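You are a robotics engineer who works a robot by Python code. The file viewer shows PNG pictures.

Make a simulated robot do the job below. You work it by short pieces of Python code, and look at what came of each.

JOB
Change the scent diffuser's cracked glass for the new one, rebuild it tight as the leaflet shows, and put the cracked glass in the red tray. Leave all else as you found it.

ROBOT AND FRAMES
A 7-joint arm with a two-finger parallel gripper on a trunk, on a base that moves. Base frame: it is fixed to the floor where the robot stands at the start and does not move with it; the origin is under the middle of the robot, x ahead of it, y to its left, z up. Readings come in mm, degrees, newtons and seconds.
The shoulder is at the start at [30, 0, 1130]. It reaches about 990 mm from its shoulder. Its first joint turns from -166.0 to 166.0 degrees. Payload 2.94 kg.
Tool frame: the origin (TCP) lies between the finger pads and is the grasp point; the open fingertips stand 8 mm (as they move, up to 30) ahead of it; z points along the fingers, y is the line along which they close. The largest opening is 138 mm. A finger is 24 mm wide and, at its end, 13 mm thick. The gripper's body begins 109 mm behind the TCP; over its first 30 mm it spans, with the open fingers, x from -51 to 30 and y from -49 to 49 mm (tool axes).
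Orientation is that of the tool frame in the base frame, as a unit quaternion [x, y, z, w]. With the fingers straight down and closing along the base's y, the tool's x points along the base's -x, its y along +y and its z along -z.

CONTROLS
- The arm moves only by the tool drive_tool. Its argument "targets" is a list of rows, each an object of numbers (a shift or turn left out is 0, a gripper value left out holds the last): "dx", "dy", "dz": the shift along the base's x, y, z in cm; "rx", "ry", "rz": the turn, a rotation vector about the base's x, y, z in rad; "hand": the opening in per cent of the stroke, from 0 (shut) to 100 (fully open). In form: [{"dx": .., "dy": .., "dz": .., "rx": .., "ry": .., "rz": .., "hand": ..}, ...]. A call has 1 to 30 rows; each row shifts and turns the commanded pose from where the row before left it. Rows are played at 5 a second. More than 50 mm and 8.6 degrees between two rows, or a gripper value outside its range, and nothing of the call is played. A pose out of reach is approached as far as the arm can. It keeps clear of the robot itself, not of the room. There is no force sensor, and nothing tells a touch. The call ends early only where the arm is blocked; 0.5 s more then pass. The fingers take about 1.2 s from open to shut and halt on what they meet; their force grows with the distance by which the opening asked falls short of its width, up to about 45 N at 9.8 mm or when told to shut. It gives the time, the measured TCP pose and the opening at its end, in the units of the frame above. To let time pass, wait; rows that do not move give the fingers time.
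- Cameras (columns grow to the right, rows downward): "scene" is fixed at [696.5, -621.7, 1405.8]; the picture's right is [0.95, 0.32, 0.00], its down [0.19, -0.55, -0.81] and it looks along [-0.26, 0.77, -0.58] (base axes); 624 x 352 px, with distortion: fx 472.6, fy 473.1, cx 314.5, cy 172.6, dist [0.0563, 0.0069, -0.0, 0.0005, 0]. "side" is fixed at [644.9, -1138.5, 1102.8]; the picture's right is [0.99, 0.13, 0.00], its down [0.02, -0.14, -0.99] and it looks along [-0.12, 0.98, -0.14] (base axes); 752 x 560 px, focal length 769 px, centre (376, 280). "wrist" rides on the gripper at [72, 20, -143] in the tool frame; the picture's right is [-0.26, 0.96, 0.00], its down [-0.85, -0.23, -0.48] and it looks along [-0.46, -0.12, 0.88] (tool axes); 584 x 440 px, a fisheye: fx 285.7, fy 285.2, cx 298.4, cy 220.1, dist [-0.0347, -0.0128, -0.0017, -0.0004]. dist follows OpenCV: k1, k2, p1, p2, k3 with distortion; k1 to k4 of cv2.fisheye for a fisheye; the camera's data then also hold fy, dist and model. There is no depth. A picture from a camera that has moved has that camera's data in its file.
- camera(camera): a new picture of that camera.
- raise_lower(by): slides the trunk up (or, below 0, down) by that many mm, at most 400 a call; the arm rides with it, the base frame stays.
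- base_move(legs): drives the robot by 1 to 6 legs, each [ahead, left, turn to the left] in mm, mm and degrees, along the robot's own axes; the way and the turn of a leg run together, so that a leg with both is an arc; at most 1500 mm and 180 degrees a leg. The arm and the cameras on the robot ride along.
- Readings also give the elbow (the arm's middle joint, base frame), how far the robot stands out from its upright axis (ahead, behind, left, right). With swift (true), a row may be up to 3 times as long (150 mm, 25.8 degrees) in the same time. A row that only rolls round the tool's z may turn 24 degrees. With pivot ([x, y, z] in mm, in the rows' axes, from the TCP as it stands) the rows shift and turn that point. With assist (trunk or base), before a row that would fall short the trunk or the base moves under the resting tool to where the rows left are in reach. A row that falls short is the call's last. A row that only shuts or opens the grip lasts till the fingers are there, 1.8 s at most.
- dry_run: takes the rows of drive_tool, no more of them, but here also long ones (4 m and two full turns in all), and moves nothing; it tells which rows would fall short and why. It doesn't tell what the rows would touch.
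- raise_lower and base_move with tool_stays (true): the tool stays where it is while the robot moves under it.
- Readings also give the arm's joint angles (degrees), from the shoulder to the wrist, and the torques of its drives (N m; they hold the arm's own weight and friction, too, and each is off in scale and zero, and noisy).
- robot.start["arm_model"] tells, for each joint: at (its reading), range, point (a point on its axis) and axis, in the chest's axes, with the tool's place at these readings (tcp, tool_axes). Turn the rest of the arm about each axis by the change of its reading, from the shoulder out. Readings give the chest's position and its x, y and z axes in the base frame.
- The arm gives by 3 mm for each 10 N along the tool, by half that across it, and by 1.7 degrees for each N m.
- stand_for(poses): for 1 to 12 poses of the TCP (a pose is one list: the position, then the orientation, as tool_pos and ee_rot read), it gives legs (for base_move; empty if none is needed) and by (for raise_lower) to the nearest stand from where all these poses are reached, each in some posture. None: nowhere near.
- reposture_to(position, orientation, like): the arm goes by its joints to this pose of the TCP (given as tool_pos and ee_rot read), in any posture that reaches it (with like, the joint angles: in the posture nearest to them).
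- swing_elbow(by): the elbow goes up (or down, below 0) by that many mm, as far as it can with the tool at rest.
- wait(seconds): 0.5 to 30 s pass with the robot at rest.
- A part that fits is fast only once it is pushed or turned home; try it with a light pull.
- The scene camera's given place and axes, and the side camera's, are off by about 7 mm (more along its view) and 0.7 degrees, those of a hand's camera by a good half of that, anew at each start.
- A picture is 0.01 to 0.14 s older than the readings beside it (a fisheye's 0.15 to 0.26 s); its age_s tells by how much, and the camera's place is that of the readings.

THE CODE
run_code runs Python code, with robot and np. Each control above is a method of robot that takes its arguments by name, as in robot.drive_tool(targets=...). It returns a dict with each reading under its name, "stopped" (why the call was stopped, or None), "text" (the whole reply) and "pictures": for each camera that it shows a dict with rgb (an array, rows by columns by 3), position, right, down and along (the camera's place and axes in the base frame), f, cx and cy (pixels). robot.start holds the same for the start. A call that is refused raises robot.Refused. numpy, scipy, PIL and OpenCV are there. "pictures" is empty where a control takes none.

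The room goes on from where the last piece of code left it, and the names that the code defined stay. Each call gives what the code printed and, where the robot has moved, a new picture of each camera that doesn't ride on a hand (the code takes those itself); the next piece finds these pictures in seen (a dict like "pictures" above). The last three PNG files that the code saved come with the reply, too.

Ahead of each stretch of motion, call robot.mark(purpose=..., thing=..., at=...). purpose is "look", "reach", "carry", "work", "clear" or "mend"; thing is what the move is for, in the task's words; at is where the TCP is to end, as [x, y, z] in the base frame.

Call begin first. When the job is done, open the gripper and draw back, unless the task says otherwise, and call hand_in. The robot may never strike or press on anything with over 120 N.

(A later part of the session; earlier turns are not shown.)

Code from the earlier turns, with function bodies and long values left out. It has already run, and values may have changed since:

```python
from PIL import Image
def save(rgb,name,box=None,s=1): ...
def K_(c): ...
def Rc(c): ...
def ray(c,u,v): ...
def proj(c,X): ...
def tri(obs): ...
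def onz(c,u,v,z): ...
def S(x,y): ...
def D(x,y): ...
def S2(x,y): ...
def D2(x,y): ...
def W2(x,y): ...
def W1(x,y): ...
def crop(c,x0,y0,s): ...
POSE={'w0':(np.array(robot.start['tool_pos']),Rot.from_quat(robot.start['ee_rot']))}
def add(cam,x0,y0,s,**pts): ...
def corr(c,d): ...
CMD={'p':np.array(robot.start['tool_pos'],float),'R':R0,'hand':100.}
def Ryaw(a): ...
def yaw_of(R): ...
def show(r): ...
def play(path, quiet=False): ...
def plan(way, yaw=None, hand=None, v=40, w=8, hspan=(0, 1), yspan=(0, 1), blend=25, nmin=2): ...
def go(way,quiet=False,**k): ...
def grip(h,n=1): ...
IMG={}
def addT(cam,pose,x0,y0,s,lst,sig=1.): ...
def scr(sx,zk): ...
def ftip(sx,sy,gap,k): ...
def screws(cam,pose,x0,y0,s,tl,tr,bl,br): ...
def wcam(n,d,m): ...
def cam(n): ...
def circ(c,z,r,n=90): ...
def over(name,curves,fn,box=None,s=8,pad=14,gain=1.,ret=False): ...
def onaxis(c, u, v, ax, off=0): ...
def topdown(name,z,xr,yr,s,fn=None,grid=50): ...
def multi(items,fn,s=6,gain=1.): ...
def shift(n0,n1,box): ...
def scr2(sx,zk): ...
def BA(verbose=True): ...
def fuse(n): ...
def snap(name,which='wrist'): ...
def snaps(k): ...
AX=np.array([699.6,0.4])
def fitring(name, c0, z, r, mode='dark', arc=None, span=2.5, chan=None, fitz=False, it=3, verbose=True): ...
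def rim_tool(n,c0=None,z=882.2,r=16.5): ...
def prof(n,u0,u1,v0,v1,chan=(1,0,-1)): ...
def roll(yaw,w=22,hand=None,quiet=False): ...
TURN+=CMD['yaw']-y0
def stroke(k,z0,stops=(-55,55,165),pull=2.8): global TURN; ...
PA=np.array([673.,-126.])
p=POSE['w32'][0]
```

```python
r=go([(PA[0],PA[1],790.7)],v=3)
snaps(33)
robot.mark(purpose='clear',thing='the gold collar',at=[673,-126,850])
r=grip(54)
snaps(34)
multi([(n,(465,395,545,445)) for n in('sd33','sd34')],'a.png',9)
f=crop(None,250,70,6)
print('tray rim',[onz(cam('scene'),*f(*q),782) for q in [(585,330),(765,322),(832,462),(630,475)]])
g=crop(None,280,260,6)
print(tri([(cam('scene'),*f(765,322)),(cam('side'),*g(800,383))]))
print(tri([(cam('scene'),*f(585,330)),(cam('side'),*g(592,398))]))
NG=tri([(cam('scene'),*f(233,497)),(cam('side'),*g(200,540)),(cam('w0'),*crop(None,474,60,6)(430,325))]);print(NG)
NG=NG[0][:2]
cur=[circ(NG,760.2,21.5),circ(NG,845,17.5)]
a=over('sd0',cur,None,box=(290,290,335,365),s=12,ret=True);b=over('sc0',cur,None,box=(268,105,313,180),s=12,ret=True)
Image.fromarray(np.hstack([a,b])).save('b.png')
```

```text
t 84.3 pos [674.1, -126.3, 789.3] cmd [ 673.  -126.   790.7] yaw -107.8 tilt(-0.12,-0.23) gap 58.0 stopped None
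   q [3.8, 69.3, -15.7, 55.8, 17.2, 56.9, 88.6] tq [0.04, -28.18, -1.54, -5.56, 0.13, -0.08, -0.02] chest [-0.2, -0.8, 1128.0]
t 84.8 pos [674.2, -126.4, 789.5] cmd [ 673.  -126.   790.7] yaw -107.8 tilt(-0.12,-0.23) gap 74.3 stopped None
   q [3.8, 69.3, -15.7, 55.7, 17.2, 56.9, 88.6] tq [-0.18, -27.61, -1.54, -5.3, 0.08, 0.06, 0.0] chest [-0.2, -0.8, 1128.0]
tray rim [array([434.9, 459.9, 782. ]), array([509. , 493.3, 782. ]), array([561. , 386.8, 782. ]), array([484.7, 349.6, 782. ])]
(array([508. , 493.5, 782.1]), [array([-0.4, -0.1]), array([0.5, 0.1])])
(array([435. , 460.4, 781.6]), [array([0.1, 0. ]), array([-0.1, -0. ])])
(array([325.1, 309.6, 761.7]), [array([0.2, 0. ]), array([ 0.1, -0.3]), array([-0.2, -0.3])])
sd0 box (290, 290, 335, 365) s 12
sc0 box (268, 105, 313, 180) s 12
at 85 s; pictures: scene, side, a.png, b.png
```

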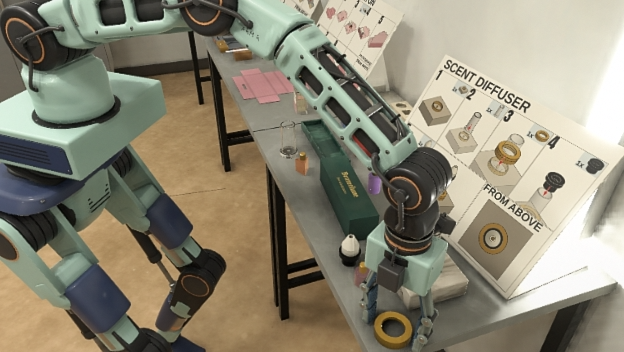

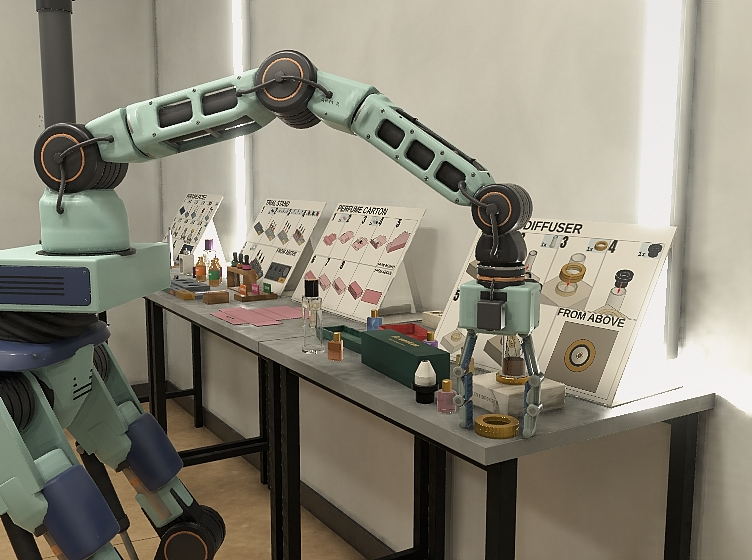

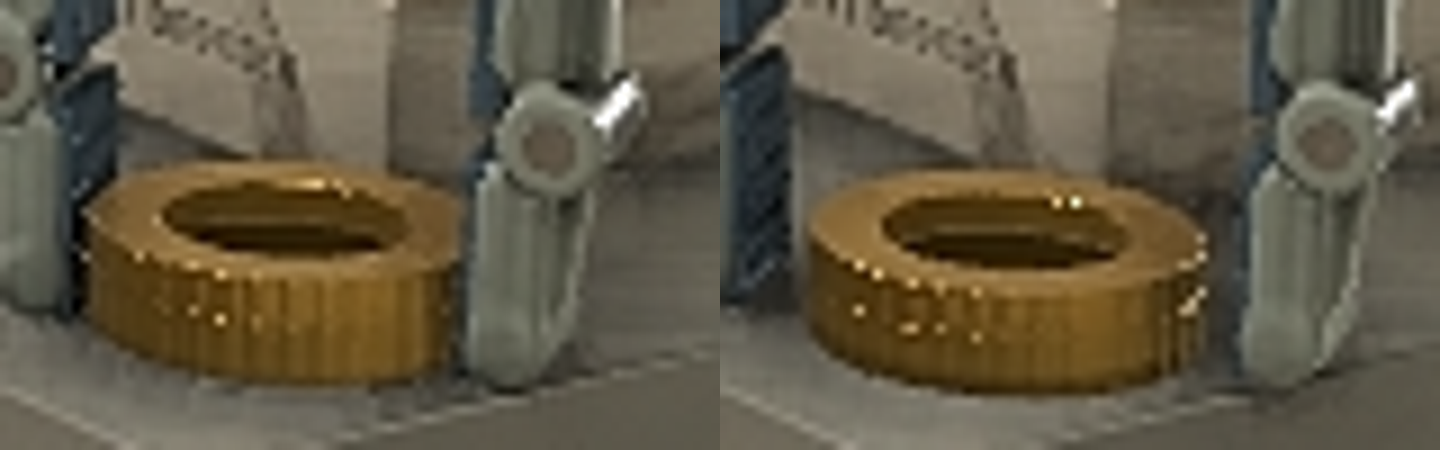

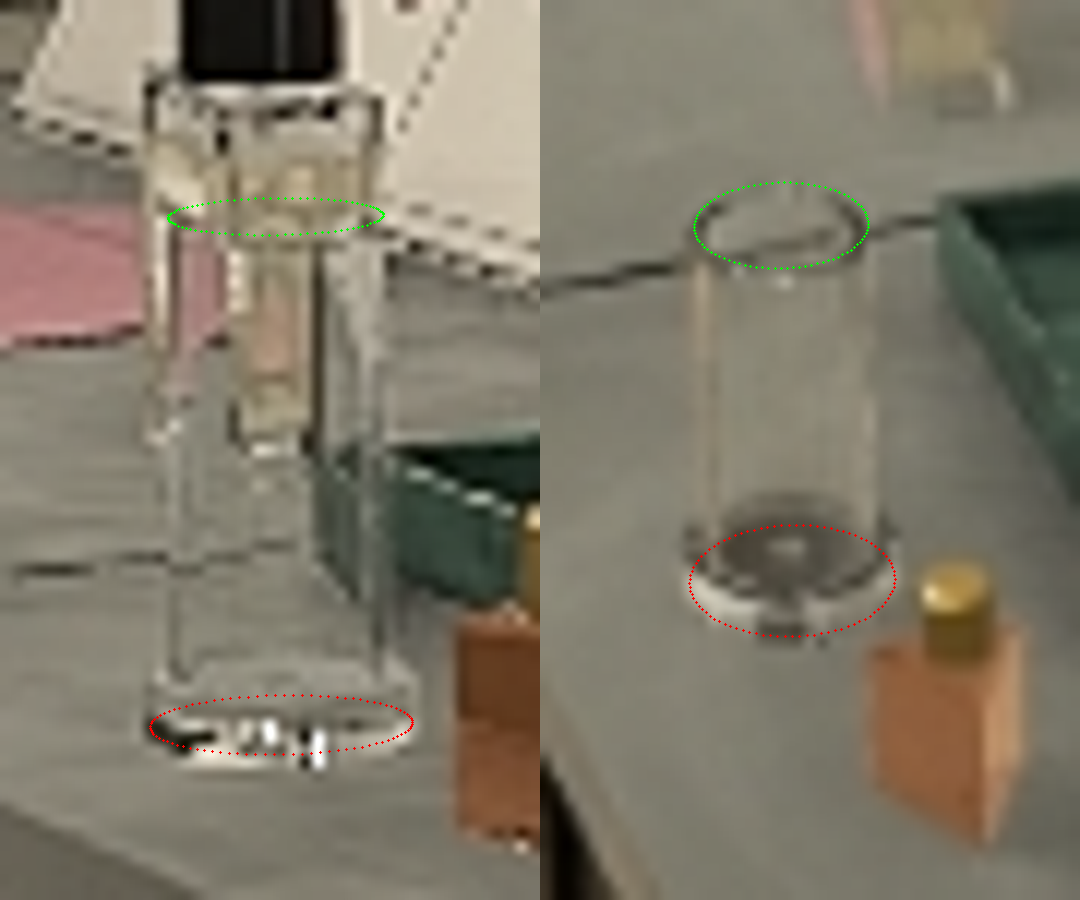

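```python
robot.mark(purpose='reach',thing='the cracked glass',at=[699.6,0.4,886])
r=go([(PA[0],PA[1],880),(688,-60,930),(699.7,0.6,935),(699.7,0.6,887)],yaw=-50,hand=39,yspan=(.15,.8),hspan=(.15,.7),v=32,blend=25)
snaps(35); rim_tool('w35')
r=grip(21)
snaps(36); rim_tool('w36')
multi([(n,(470,290,560,410)) for n in('sd35','sd36')],'a.png',7)
multi([('w35',(220,110,380,290)),('w36',(220,110,380,290))],'b.png',4.5)
```

```text
t 88.3 pos [699.4, 0.4, 887.0] cmd [699.7   0.6 887. ] yaw -50.1 tilt(0.05,0.10) gap 53.7 stopped None
   q [-1.8, 62.7, -4.3, 50.8, 4.2, 66.5, 48.1] tq [-0.2, -28.45, -0.25, -5.58, 0.1, -0.1, 0.0] chest [-0.3, 0.0, 1131.0]
w35 rim world [699.2   0.9 884.3] tool [0.64, 0.1, 2.09]
t 89.0 pos [699.4, 0.3, 887.1] cmd [699.7   0.6 887. ] yaw -50.1 tilt(0.05,0.10) gap 36.0 stopped None
   q [-1.8, 62.7, -4.3, 50.9, 4.2, 66.5, 48.1] tq [-0.26, -27.95, -0.16, -5.76, 0.16, 0.02, 0.0] chest [-0.2, 0.0, 1131.0]
w36 rim world [699.4   0.8 884. ] tool [0.44, 0.19, 2.47]
at 89 s; pictures: scene, side, a.png, b.png
```

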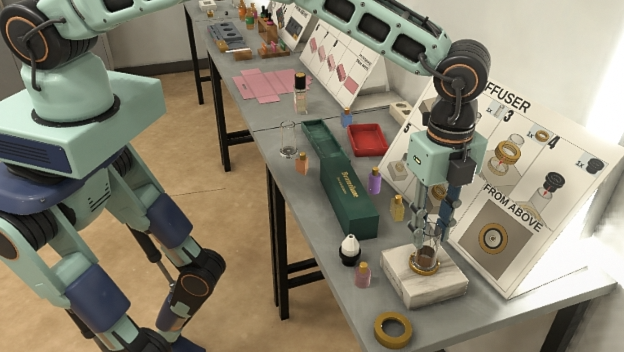

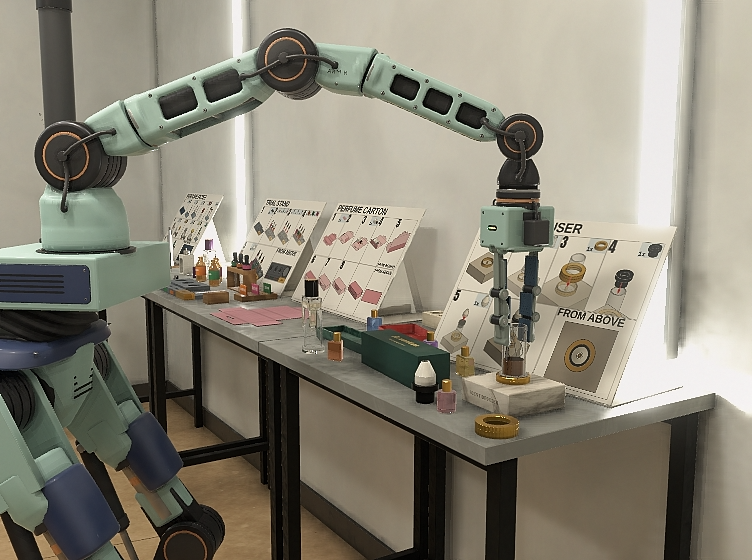

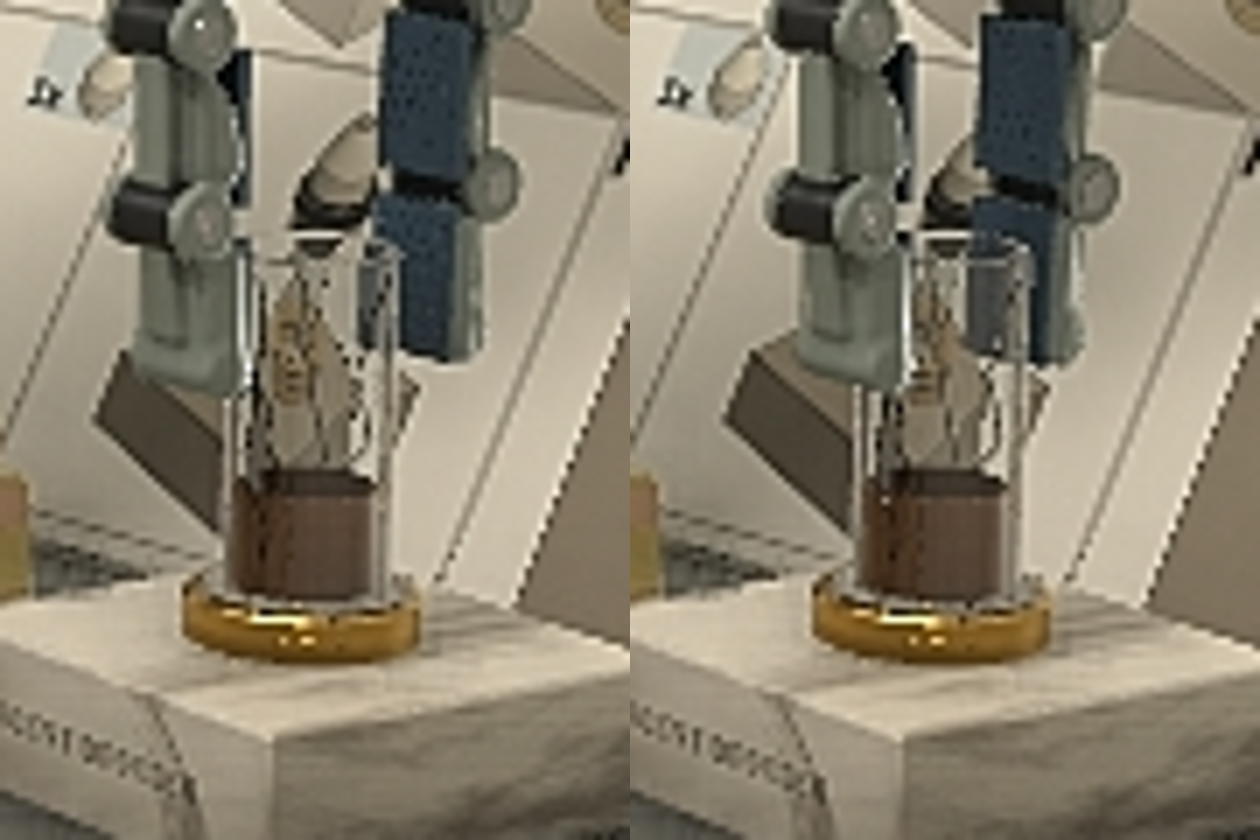

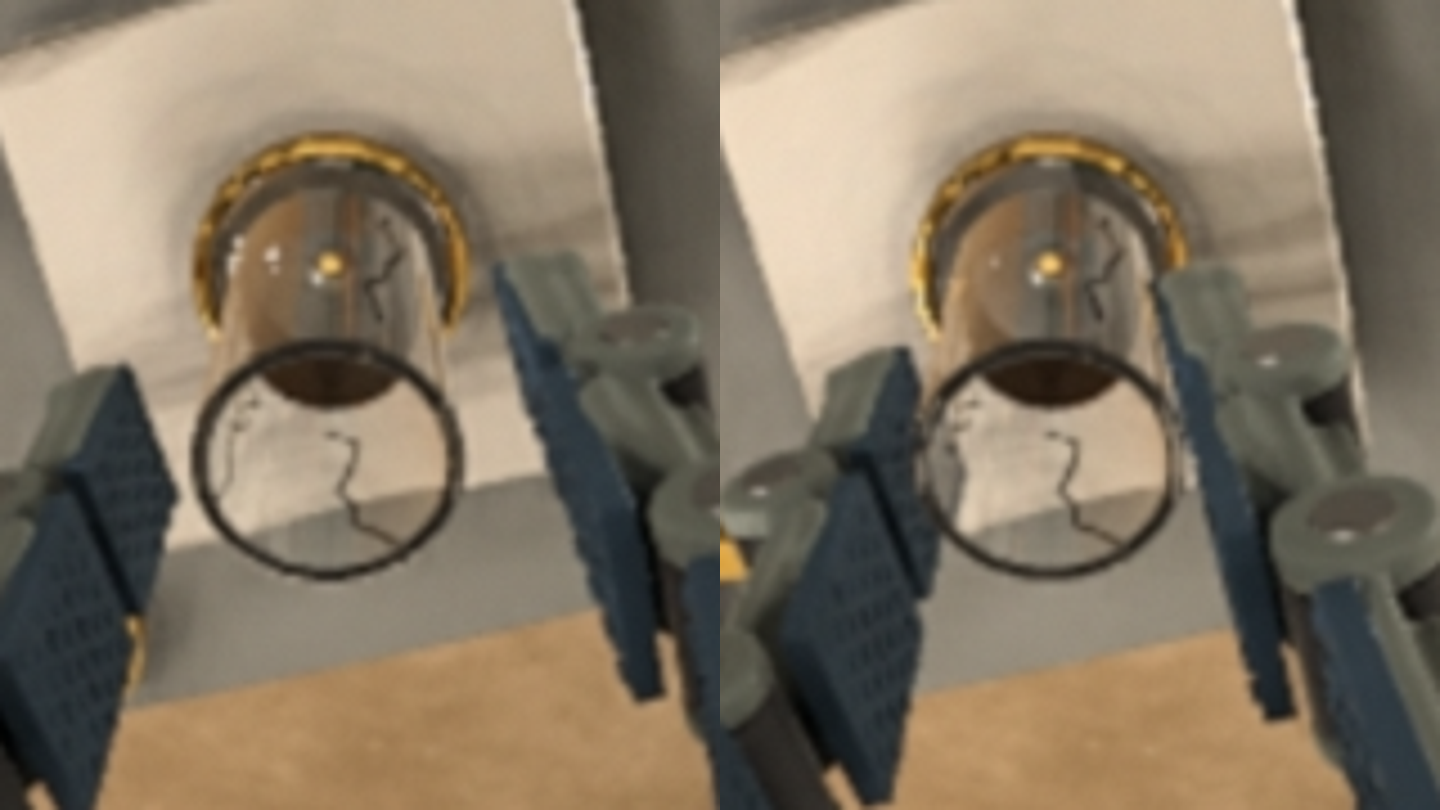

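```python
robot.mark(purpose='carry',thing='the cracked glass, to the red tray',at=[497,422,855])
r=go([(699.7,0.6,909)],v=5)
snaps(37)
print(shift('sd0','sd37',(466,392,570,410)))
multi([(n,(470,290,560,410)) for n in('sd36','sd37')],'a.png',7)
multi([('w36',(220,110,380,290)),('w37',(220,110,380,290))],'b.png',4.5)
```

```text
t 90.7 pos [700.8, -0.5, 907.8] cmd [699.7   0.6 909. ] yaw -50.1 tilt(-0.10,0.05) gap 36.0 stopped None
   q [-1.9, 61.1, -4.4, 50.3, 4.2, 68.7, 48.2] tq [-0.12, -28.45, -0.21, -6.09, 0.12, 0.02, -0.02] chest [-0.2, 0.0, 1131.0]
[-0.02, 0.02, 0.97]
at 91 s; pictures: scene, side, a.png, b.png
```

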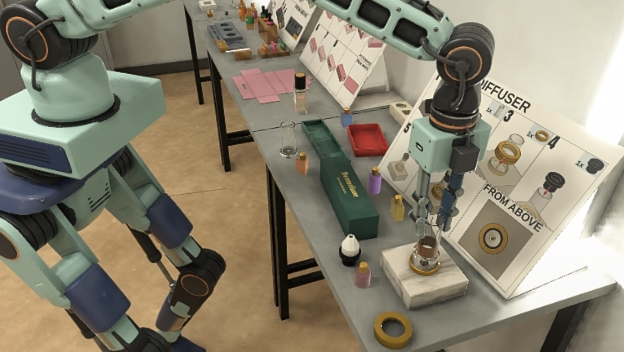

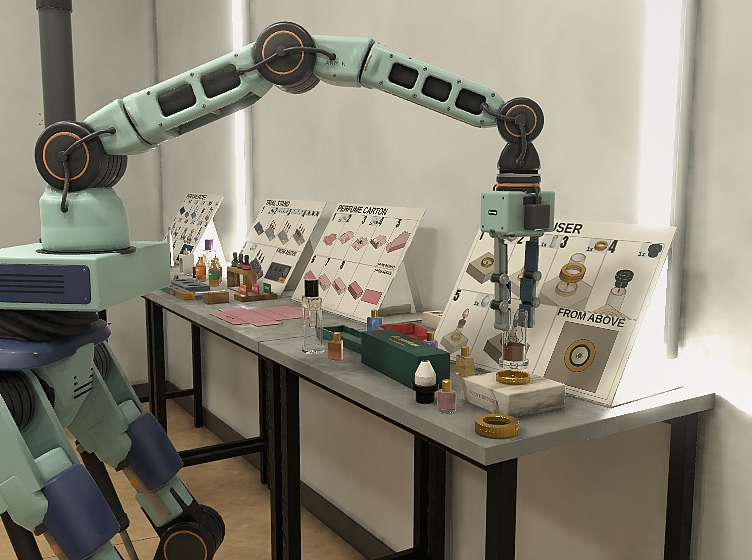

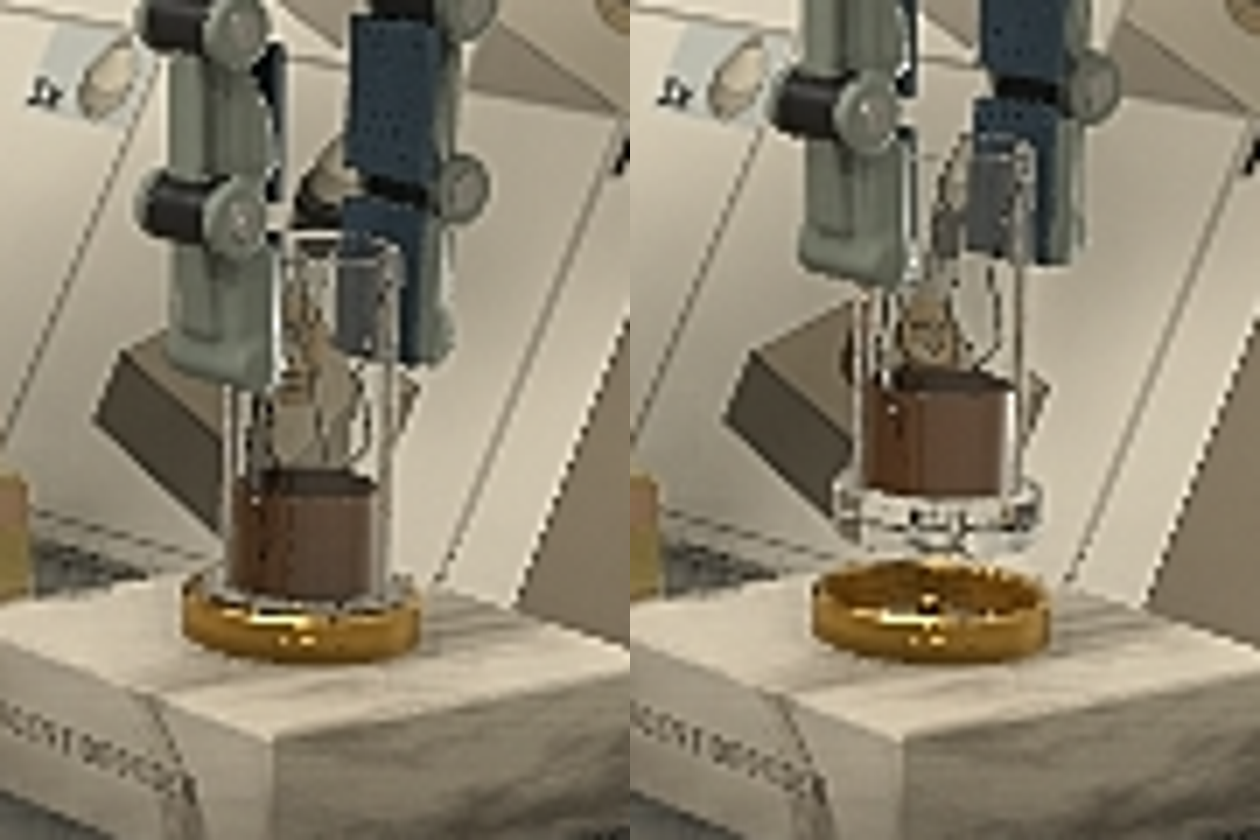

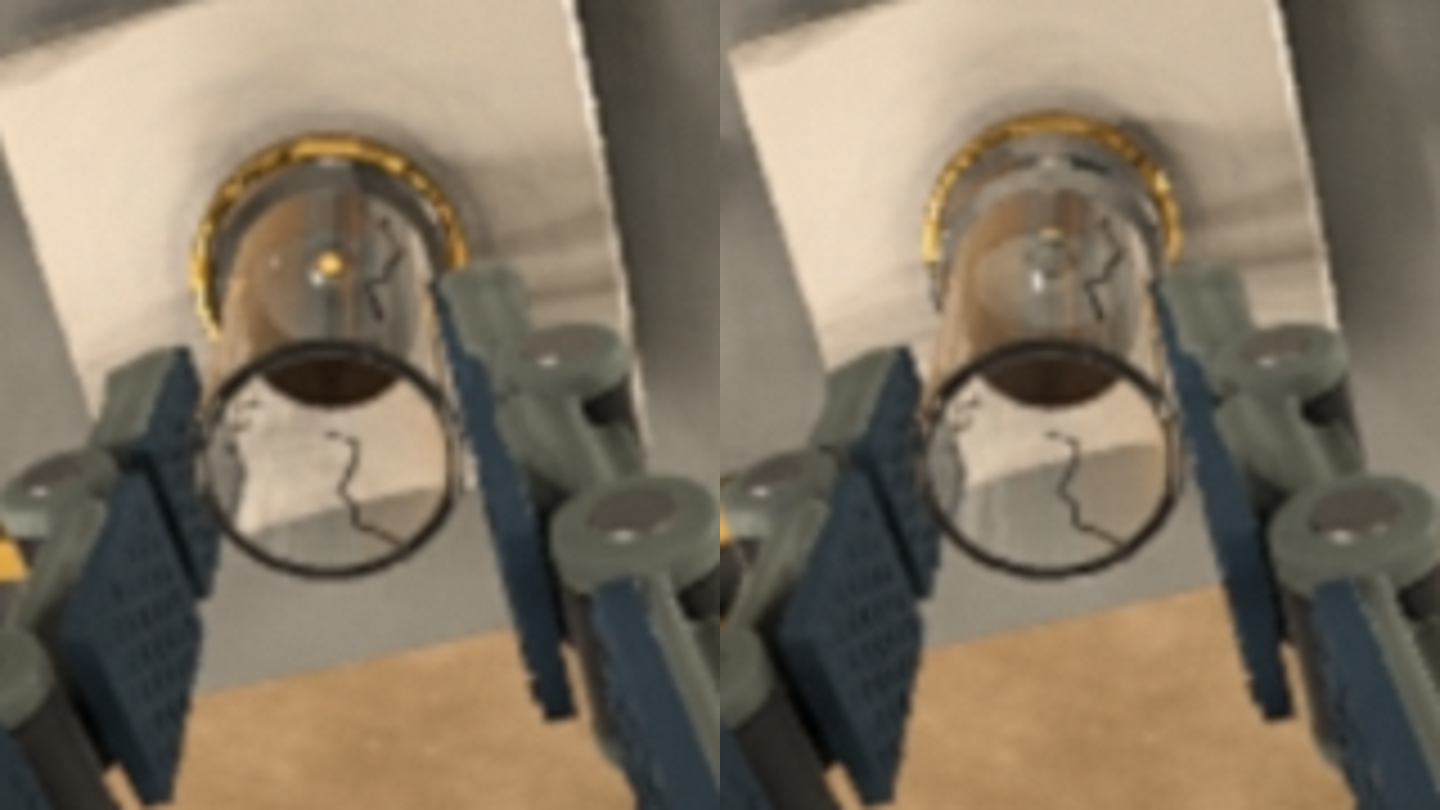

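```python
TR=np.array([497.,421.])
r=go([(690,8,955),(545,190,962),(495,340,955),(TR[0],TR[1],935),(TR[0],TR[1],866)],yaw=0,yspan=(.08,.8),v=40,blend=45)
snaps(38)
p=POSE['w38'][0]
save(IMG['w38']['rgb'],'a.png',None,2)
cur=[circ(p,763,22),circ(p,p[2]-90.5,22)]
a=over('sd38',cur,None,box=(370,280,450,350),s=9,ret=True);b=over('sc38',cur,None,box=(330,100,410,170),s=9,ret=True)
Image.fromarray(np.hstack([a,b])).save('b.png')
```

```text
t 95.0 pos [496.0, 420.6, 863.3] cmd [497. 421. 866.] yaw 0.2 tilt(-0.11,0.11) gap 36.0 stopped None
   q [-38.1, 56.3, 7.0, 67.8, -6.8, 56.2, 45.6] tq [-0.09, -27.17, 0.89, -5.49, 0.12, -0.11, -0.01] chest [-0.1, 0.1, 1131.0]
sd38 box (370, 280, 450, 350) s 9
sc38 box (330, 100, 410, 170) s 9
at 95 s; pictures: scene, side, a.png, b.png
```

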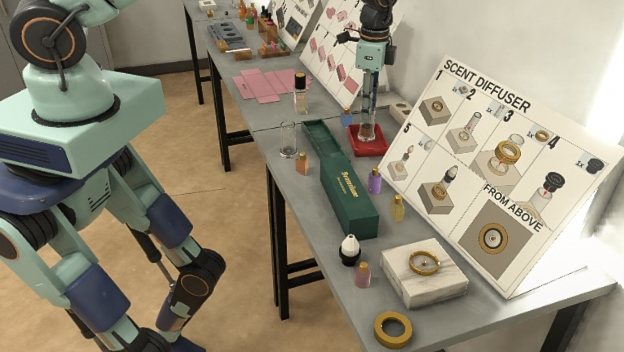

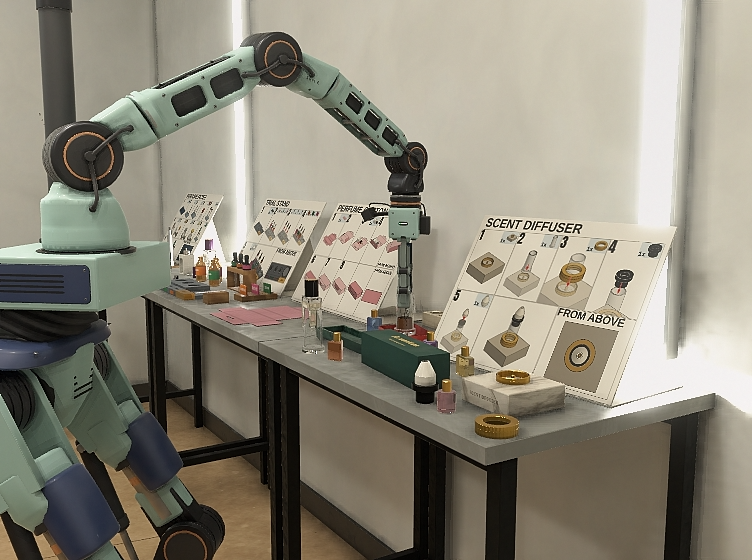

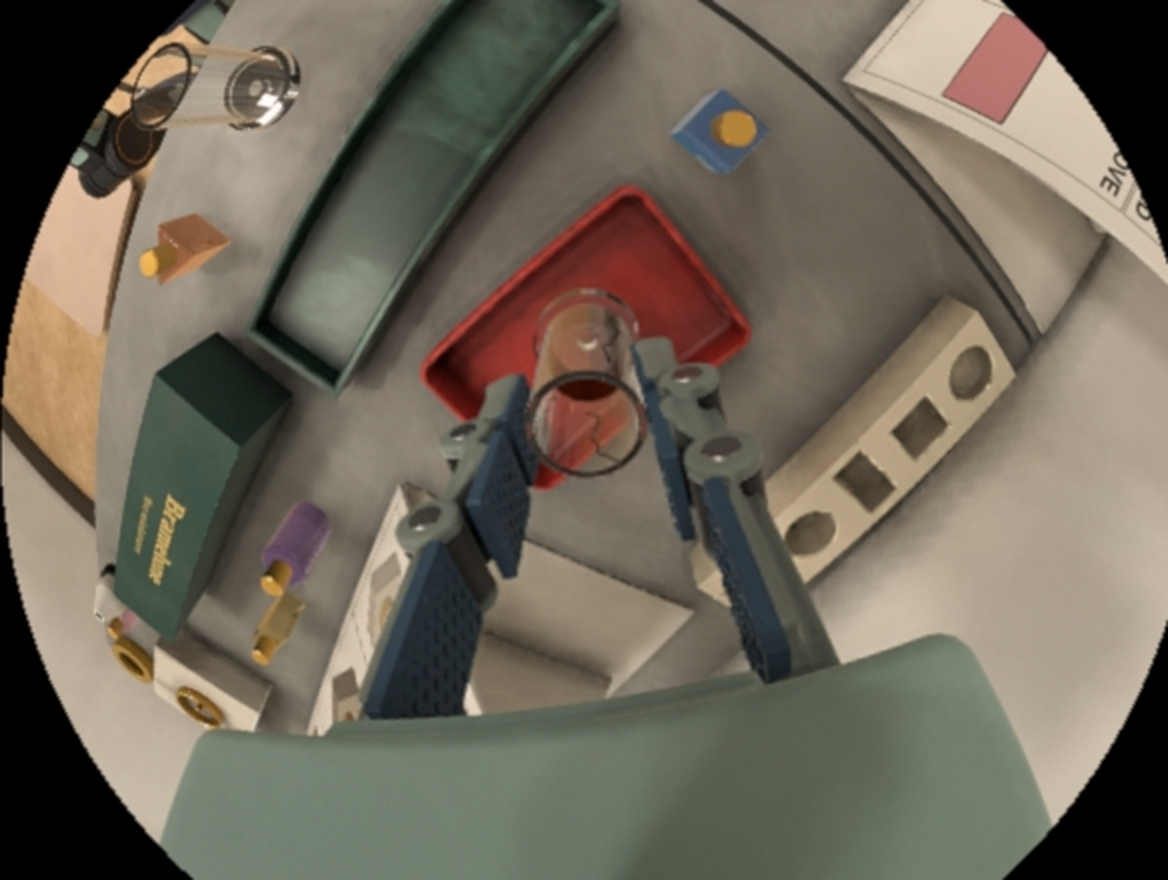

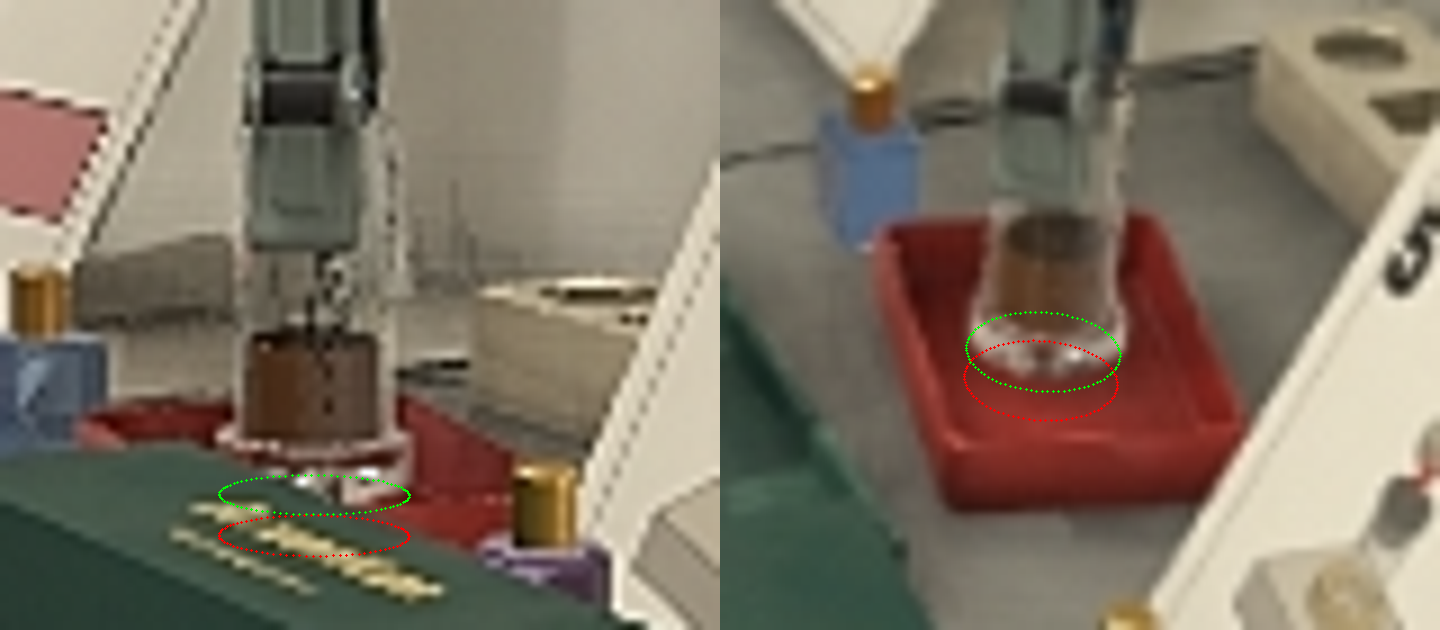

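```python
z=855.5
r=go([(TR[0],TR[1],z)],v=4)
for i in range(4):
    if r['joint torques'][1]>-25.6: break
    z-=1.6; r=play([(np.array([TR[0],TR[1],z]),CMD['R'],21)])
snaps(39)
multi([(n,(330,100,410,170)) for n in('sc38','sc39')],'a.png',9)
multi([('w38',(200,80,390,260)),('w39',(200,80,390,260))],'b.png',3.8)
```

```text
t 96.1 pos [497.1, 420.8, 852.8] cmd [497.  421.  855.5] yaw 0.2 tilt(-0.11,0.11) gap 36.0 stopped None
   q [-38.2, 57.4, 6.9, 67.7, -6.8, 55.3, 45.6] tq [-0.17, -27.1, 0.9, -5.26, 0.1, -0.05, 0.0] chest [-0.1, 0.1, 1131.0]
t 96.6 pos [497.5, 421.3, 852.7] cmd [497.  421.  853.9] yaw 0.2 tilt(-0.11,0.11) gap 36.0 stopped None
   q [-38.2, 57.5, 6.8, 67.7, -6.8, 55.2, 45.6] tq [-0.2, -26.88, 1.0, -5.53, 0.07, -0.04, 0.0] chest [-0.1, 0.1, 1131.0]
t 97.0 pos [497.5, 421.3, 852.3] cmd [497.  421.  852.3] yaw 0.2 tilt(-0.00,0.23) gap 36.0 stopped None
   q [-38.2, 57.5, 6.8, 67.7, -6.8, 55.1, 45.6] tq [-0.39, -25.66, 0.73, -5.21, 0.02, -0.17, 0.01] chest [-0.2, 0.0, 1131.0]
t 97.4 pos [497.5, 421.3, 852.2] cmd [497.  421.  850.7] yaw 0.2 tilt(-0.00,0.23) gap 36.0 stopped None
   q [-38.3, 57.6, 6.8, 67.7, -6.9, 55.1, 45.7] tq [-0.29, -23.31, 0.78, -4.89, 0.1, -0.13, -0.02] chest [-0.5, -0.3, 1131.1]
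at 97 s; pictures: scene, side, a.png, b.png
```

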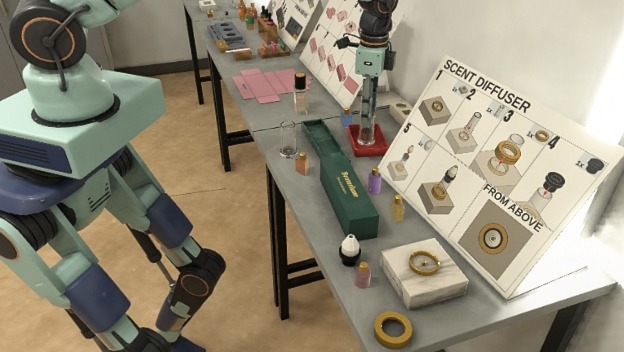

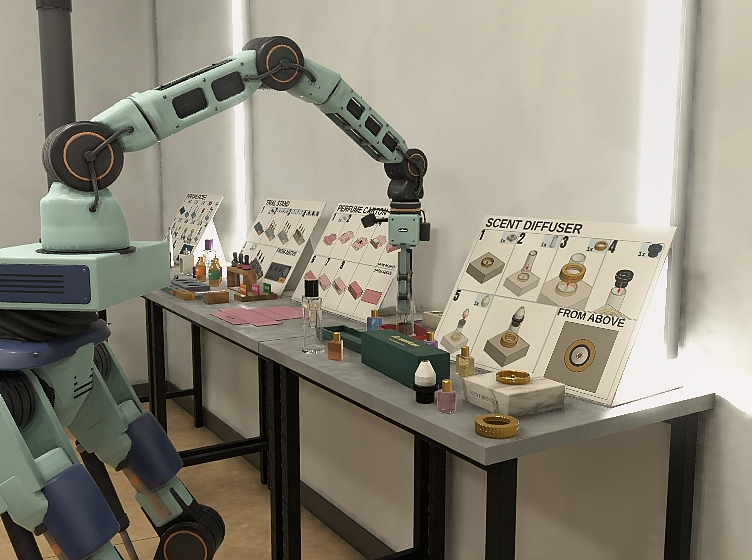

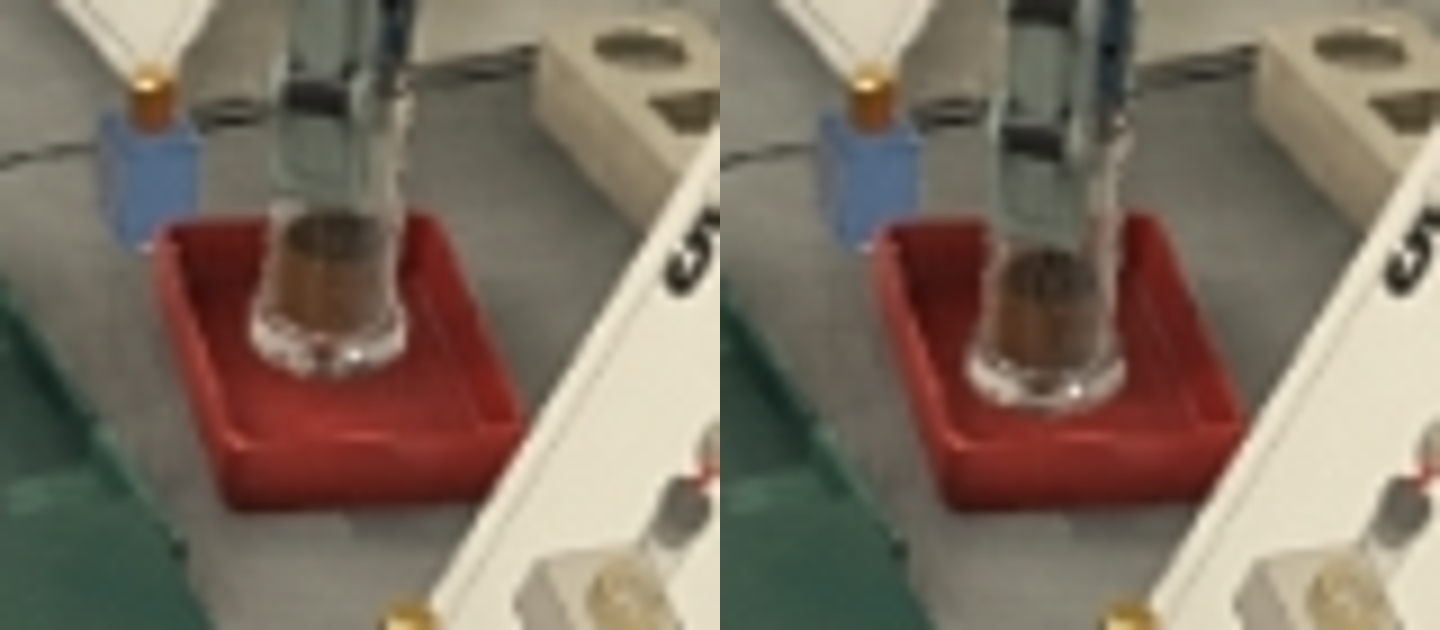

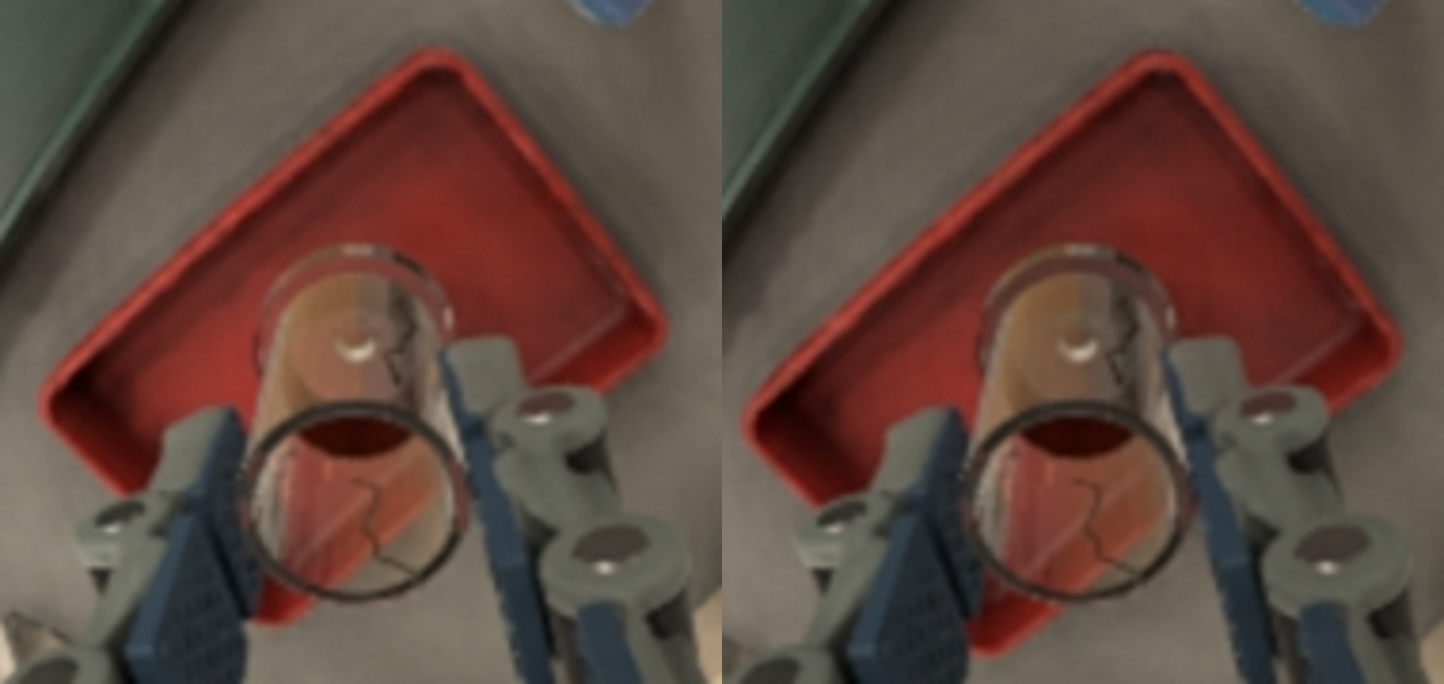

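```python
robot.mark(purpose='clear',thing='the cracked glass in the red tray',at=[497,421,900])
r=grip(40)
snaps(40)
robot.mark(purpose='reach',thing='the new glass',at=[325,310,849])
r=go([(TR[0],TR[1],915),(410,365,925),(NG[0],NG[1],915),(NG[0],NG[1],885)],yaw=25,yspan=(.2,.9),v=32,blend=25)
snaps(41)
save(IMG['w41']['rgb'],'a.png',None,2)
x=fitring('w41',NG,845,16.5,fitz=True,span=4)
x=fitring('w41',x[:2],x[2],16.5,fitz=True)
over('w41',[circ(x,x[2],16.5),circ(x,759.5,22),circ(x,767,22)],'b.png',s=9)
```

```text
t 98.2 pos [496.2, 420.7, 849.3] cmd [497.  421.  850.7] yaw 0.2 tilt(-0.00,0.23) gap 55.1 stopped None
   q [-38.3, 57.7, 6.8, 67.7, -6.9, 54.9, 45.7] tq [-0.08, -26.95, 0.94, -5.17, 0.11, -0.02, -0.01] chest [-0.2, 0.0, 1131.0]
t 101.0 pos [324.2, 310.5, 883.6] cmd [325.1 309.6 885. ] yaw 25.3 tilt(0.09,0.14) gap 55.1 stopped None
   q [-34.7, 29.6, 13.9, 117.4, -12.3, 34.2, 31.7] tq [-0.13, -17.22, 1.03, -3.76, 0.1, 0.03, 0.01] chest [-0.1, -0.1, 1127.7]
w41 ring [325.36, 306.22, 844.87] n 90 mad 0.10
w41 ring [325.36, 306.22, 844.88] n 90 mad 0.10
w41 box (250, 121, 327, 225) s 9
at 101 s; pictures: scene, side, a.png, b.png
```

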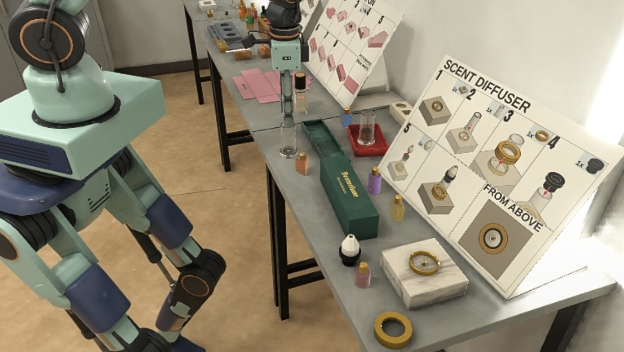

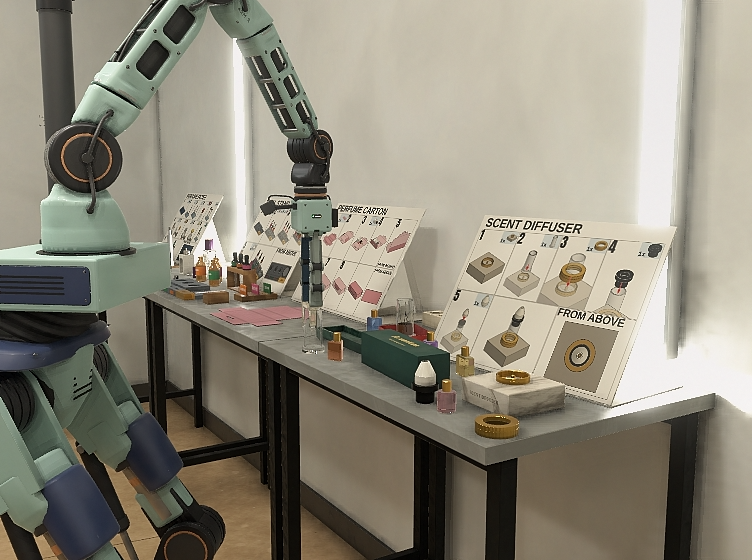

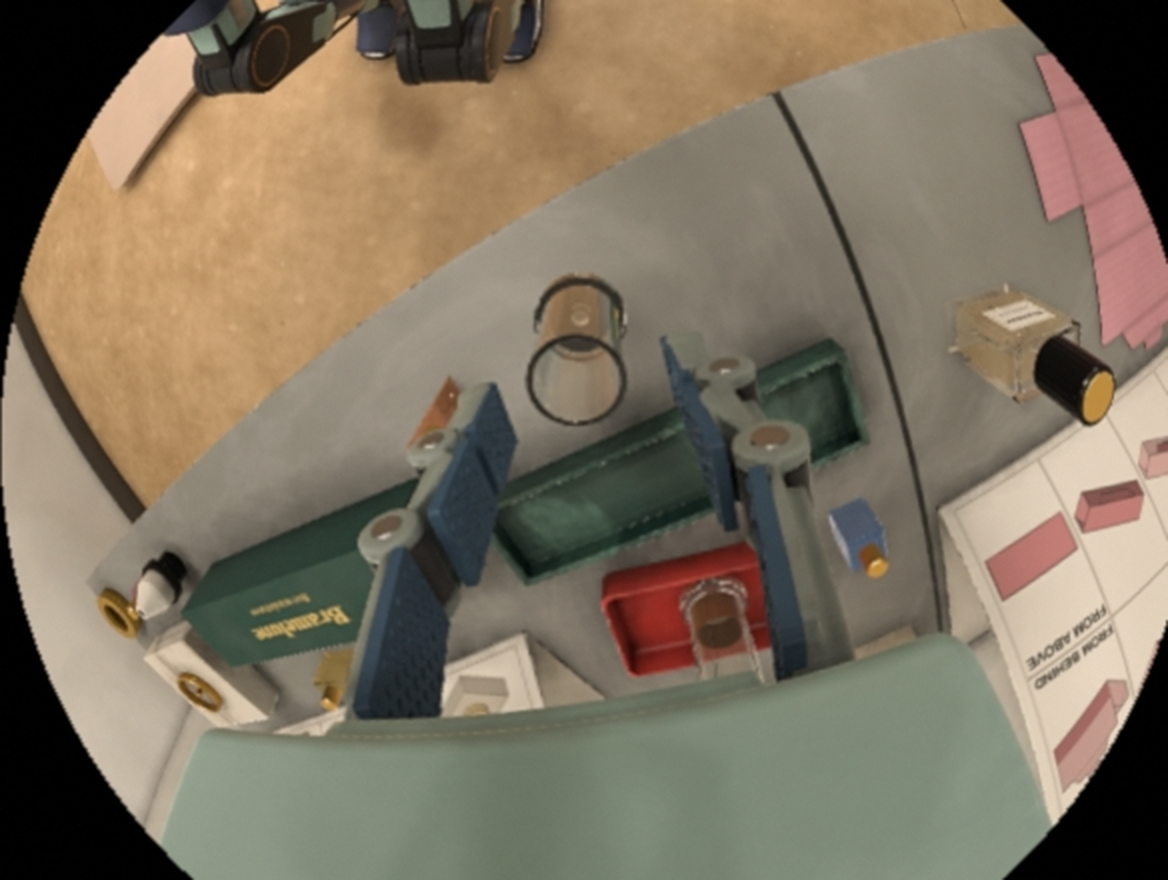

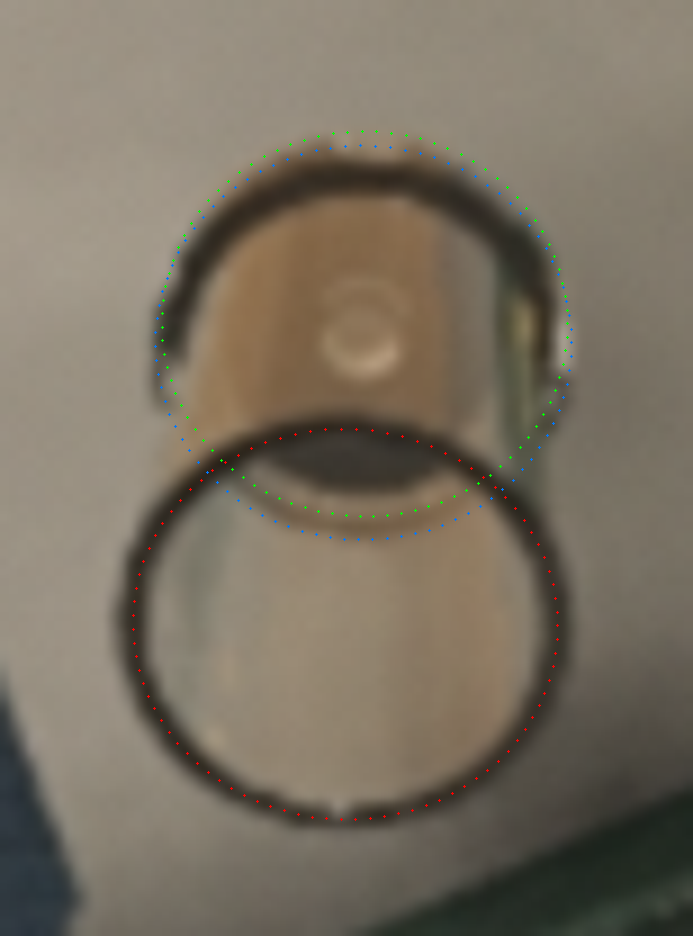

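```python
p,R=POSE['w41']; tgt=x-R.apply([0.5,0.15,2.5]); d=tgt-p; print(p,tgt,d)
c=CMD['p']+d
r=go([(c[0],c[1],872),c],v=14,blend=8)
snaps(42); t=rim_tool('w42',x[:2],x[2])
multi([('w35',(220,110,380,290)),('w42',(220,110,380,290))],'b.png',4.5)
```

```text
[324.1 309.5 883.8] [325.9 306.3 847.4] [  1.8  -3.3 -36.4]
t 102.2 pos [325.6, 305.5, 847.0] cmd [326.9 306.4 848.6] yaw 25.2 tilt(0.11,0.02) gap 55.1 stopped None
   q [-35.6, 34.1, 12.1, 117.8, -13.9, 29.3, 32.7] tq [-0.41, -17.98, 1.0, -3.34, 0.0, -0.05, 0.02] chest [-0.1, -0.2, 1127.7]
w42 rim world [325.9 305.9 842.9] tool [0.38, 0.68, 4.53]
at 102 s; pictures: scene, side, b.png
```

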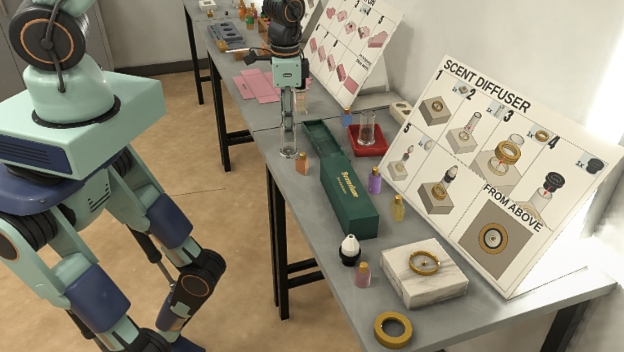

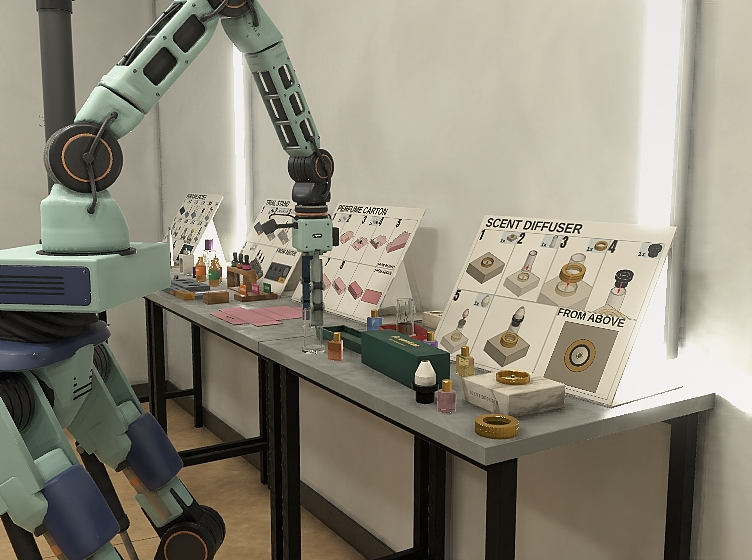

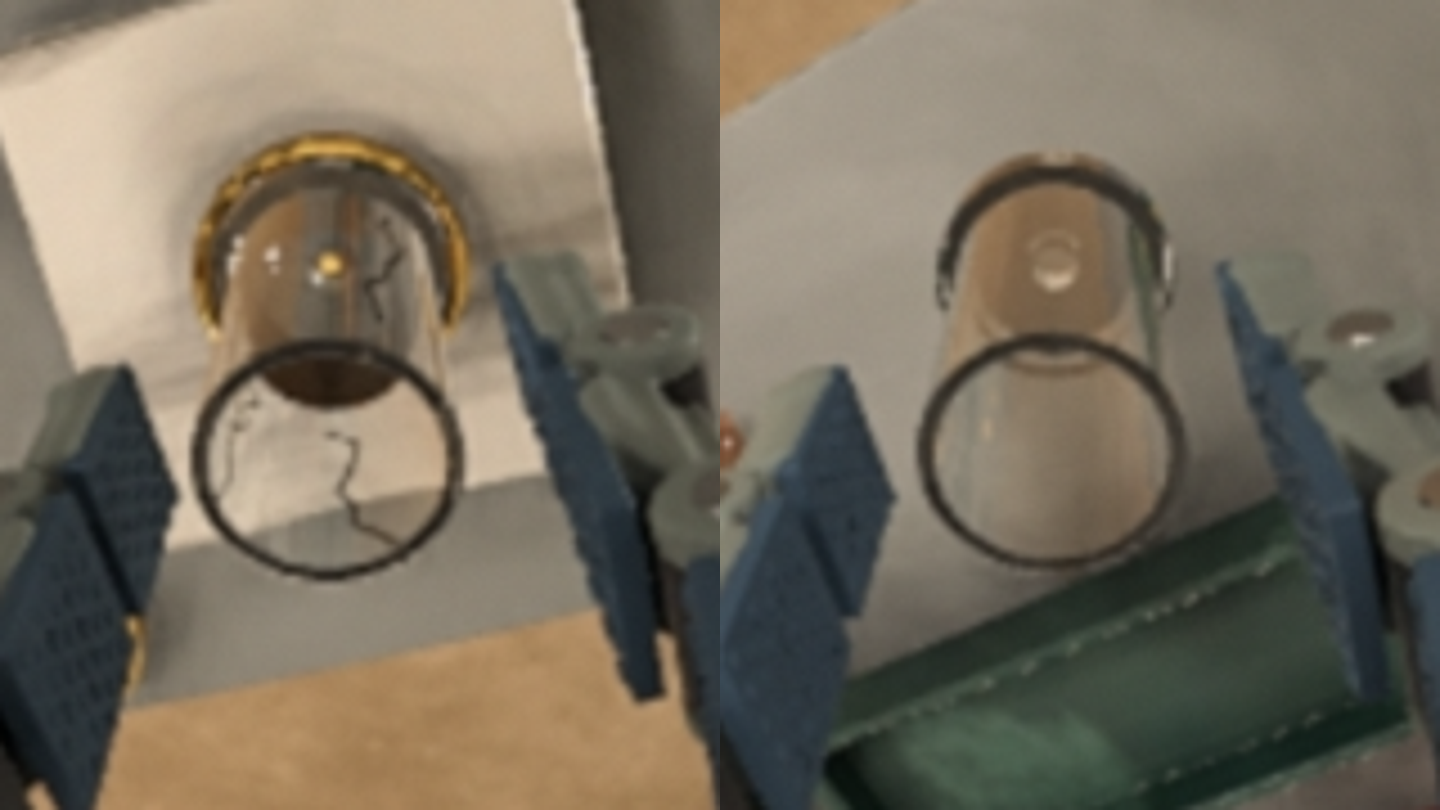

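```python
r=grip(21)
snaps(43); t=rim_tool('w43',x[:2],x[2])
robot.mark(purpose='carry',thing='the new glass, into the socket of the base',at=[699.6,0.4,888])
c=CMD['p']
r=go([(c[0],c[1],940),(510,160,955),(699.9,0.7,948),(699.9,0.7,907)],yaw=50,yspan=(.15,.85),v=40,blend=35)
snaps(44); t=rim_tool('w44',AX,POSE['w44'][0][2]-4)
multi([(n,(470,290,560,410)) for n in('sd37','sd44')],'a.png',7)
multi([('w37',(220,110,380,290)),('w44',(220,110,380,290))],'b.png',4.5)
multi([(n,(395,215,455,285)) for n in('sc37','sc44')],'c.png',11)
```

```text
t 102.9 pos [325.5, 305.4, 847.0] cmd [326.9 306.4 848.6] yaw 25.2 tilt(0.11,0.02) gap 35.6 stopped None
   q [-35.7, 34.1, 12.1, 117.8, -13.9, 29.3, 32.7] tq [-0.31, -17.77, 0.98, -3.78, 0.02, 0.14, 0.02] chest [-0.1, -0.2, 1127.7]
w43 rim world [326.2 305.6 845.4] tool [0.02, 0.22, 2.04]
t 107.2 pos [698.9, 0.7, 905.8] cmd [699.9   0.7 907. ] yaw 50.3 tilt(-0.10,-0.05) gap 35.6 stopped None
   q [5.7, 61.8, 14.0, 50.1, -13.3, 69.5, -44.5] tq [-0.16, -29.21, 1.52, -5.78, 0.02, -0.05, -0.02] chest [0.1, -0.2, 1127.7]
w44 rim world [699.4   0.3 903.4] tool [-0.15, 0.19, 2.39]
at 107 s; pictures: scene, side, a.png, b.png, c.png
```

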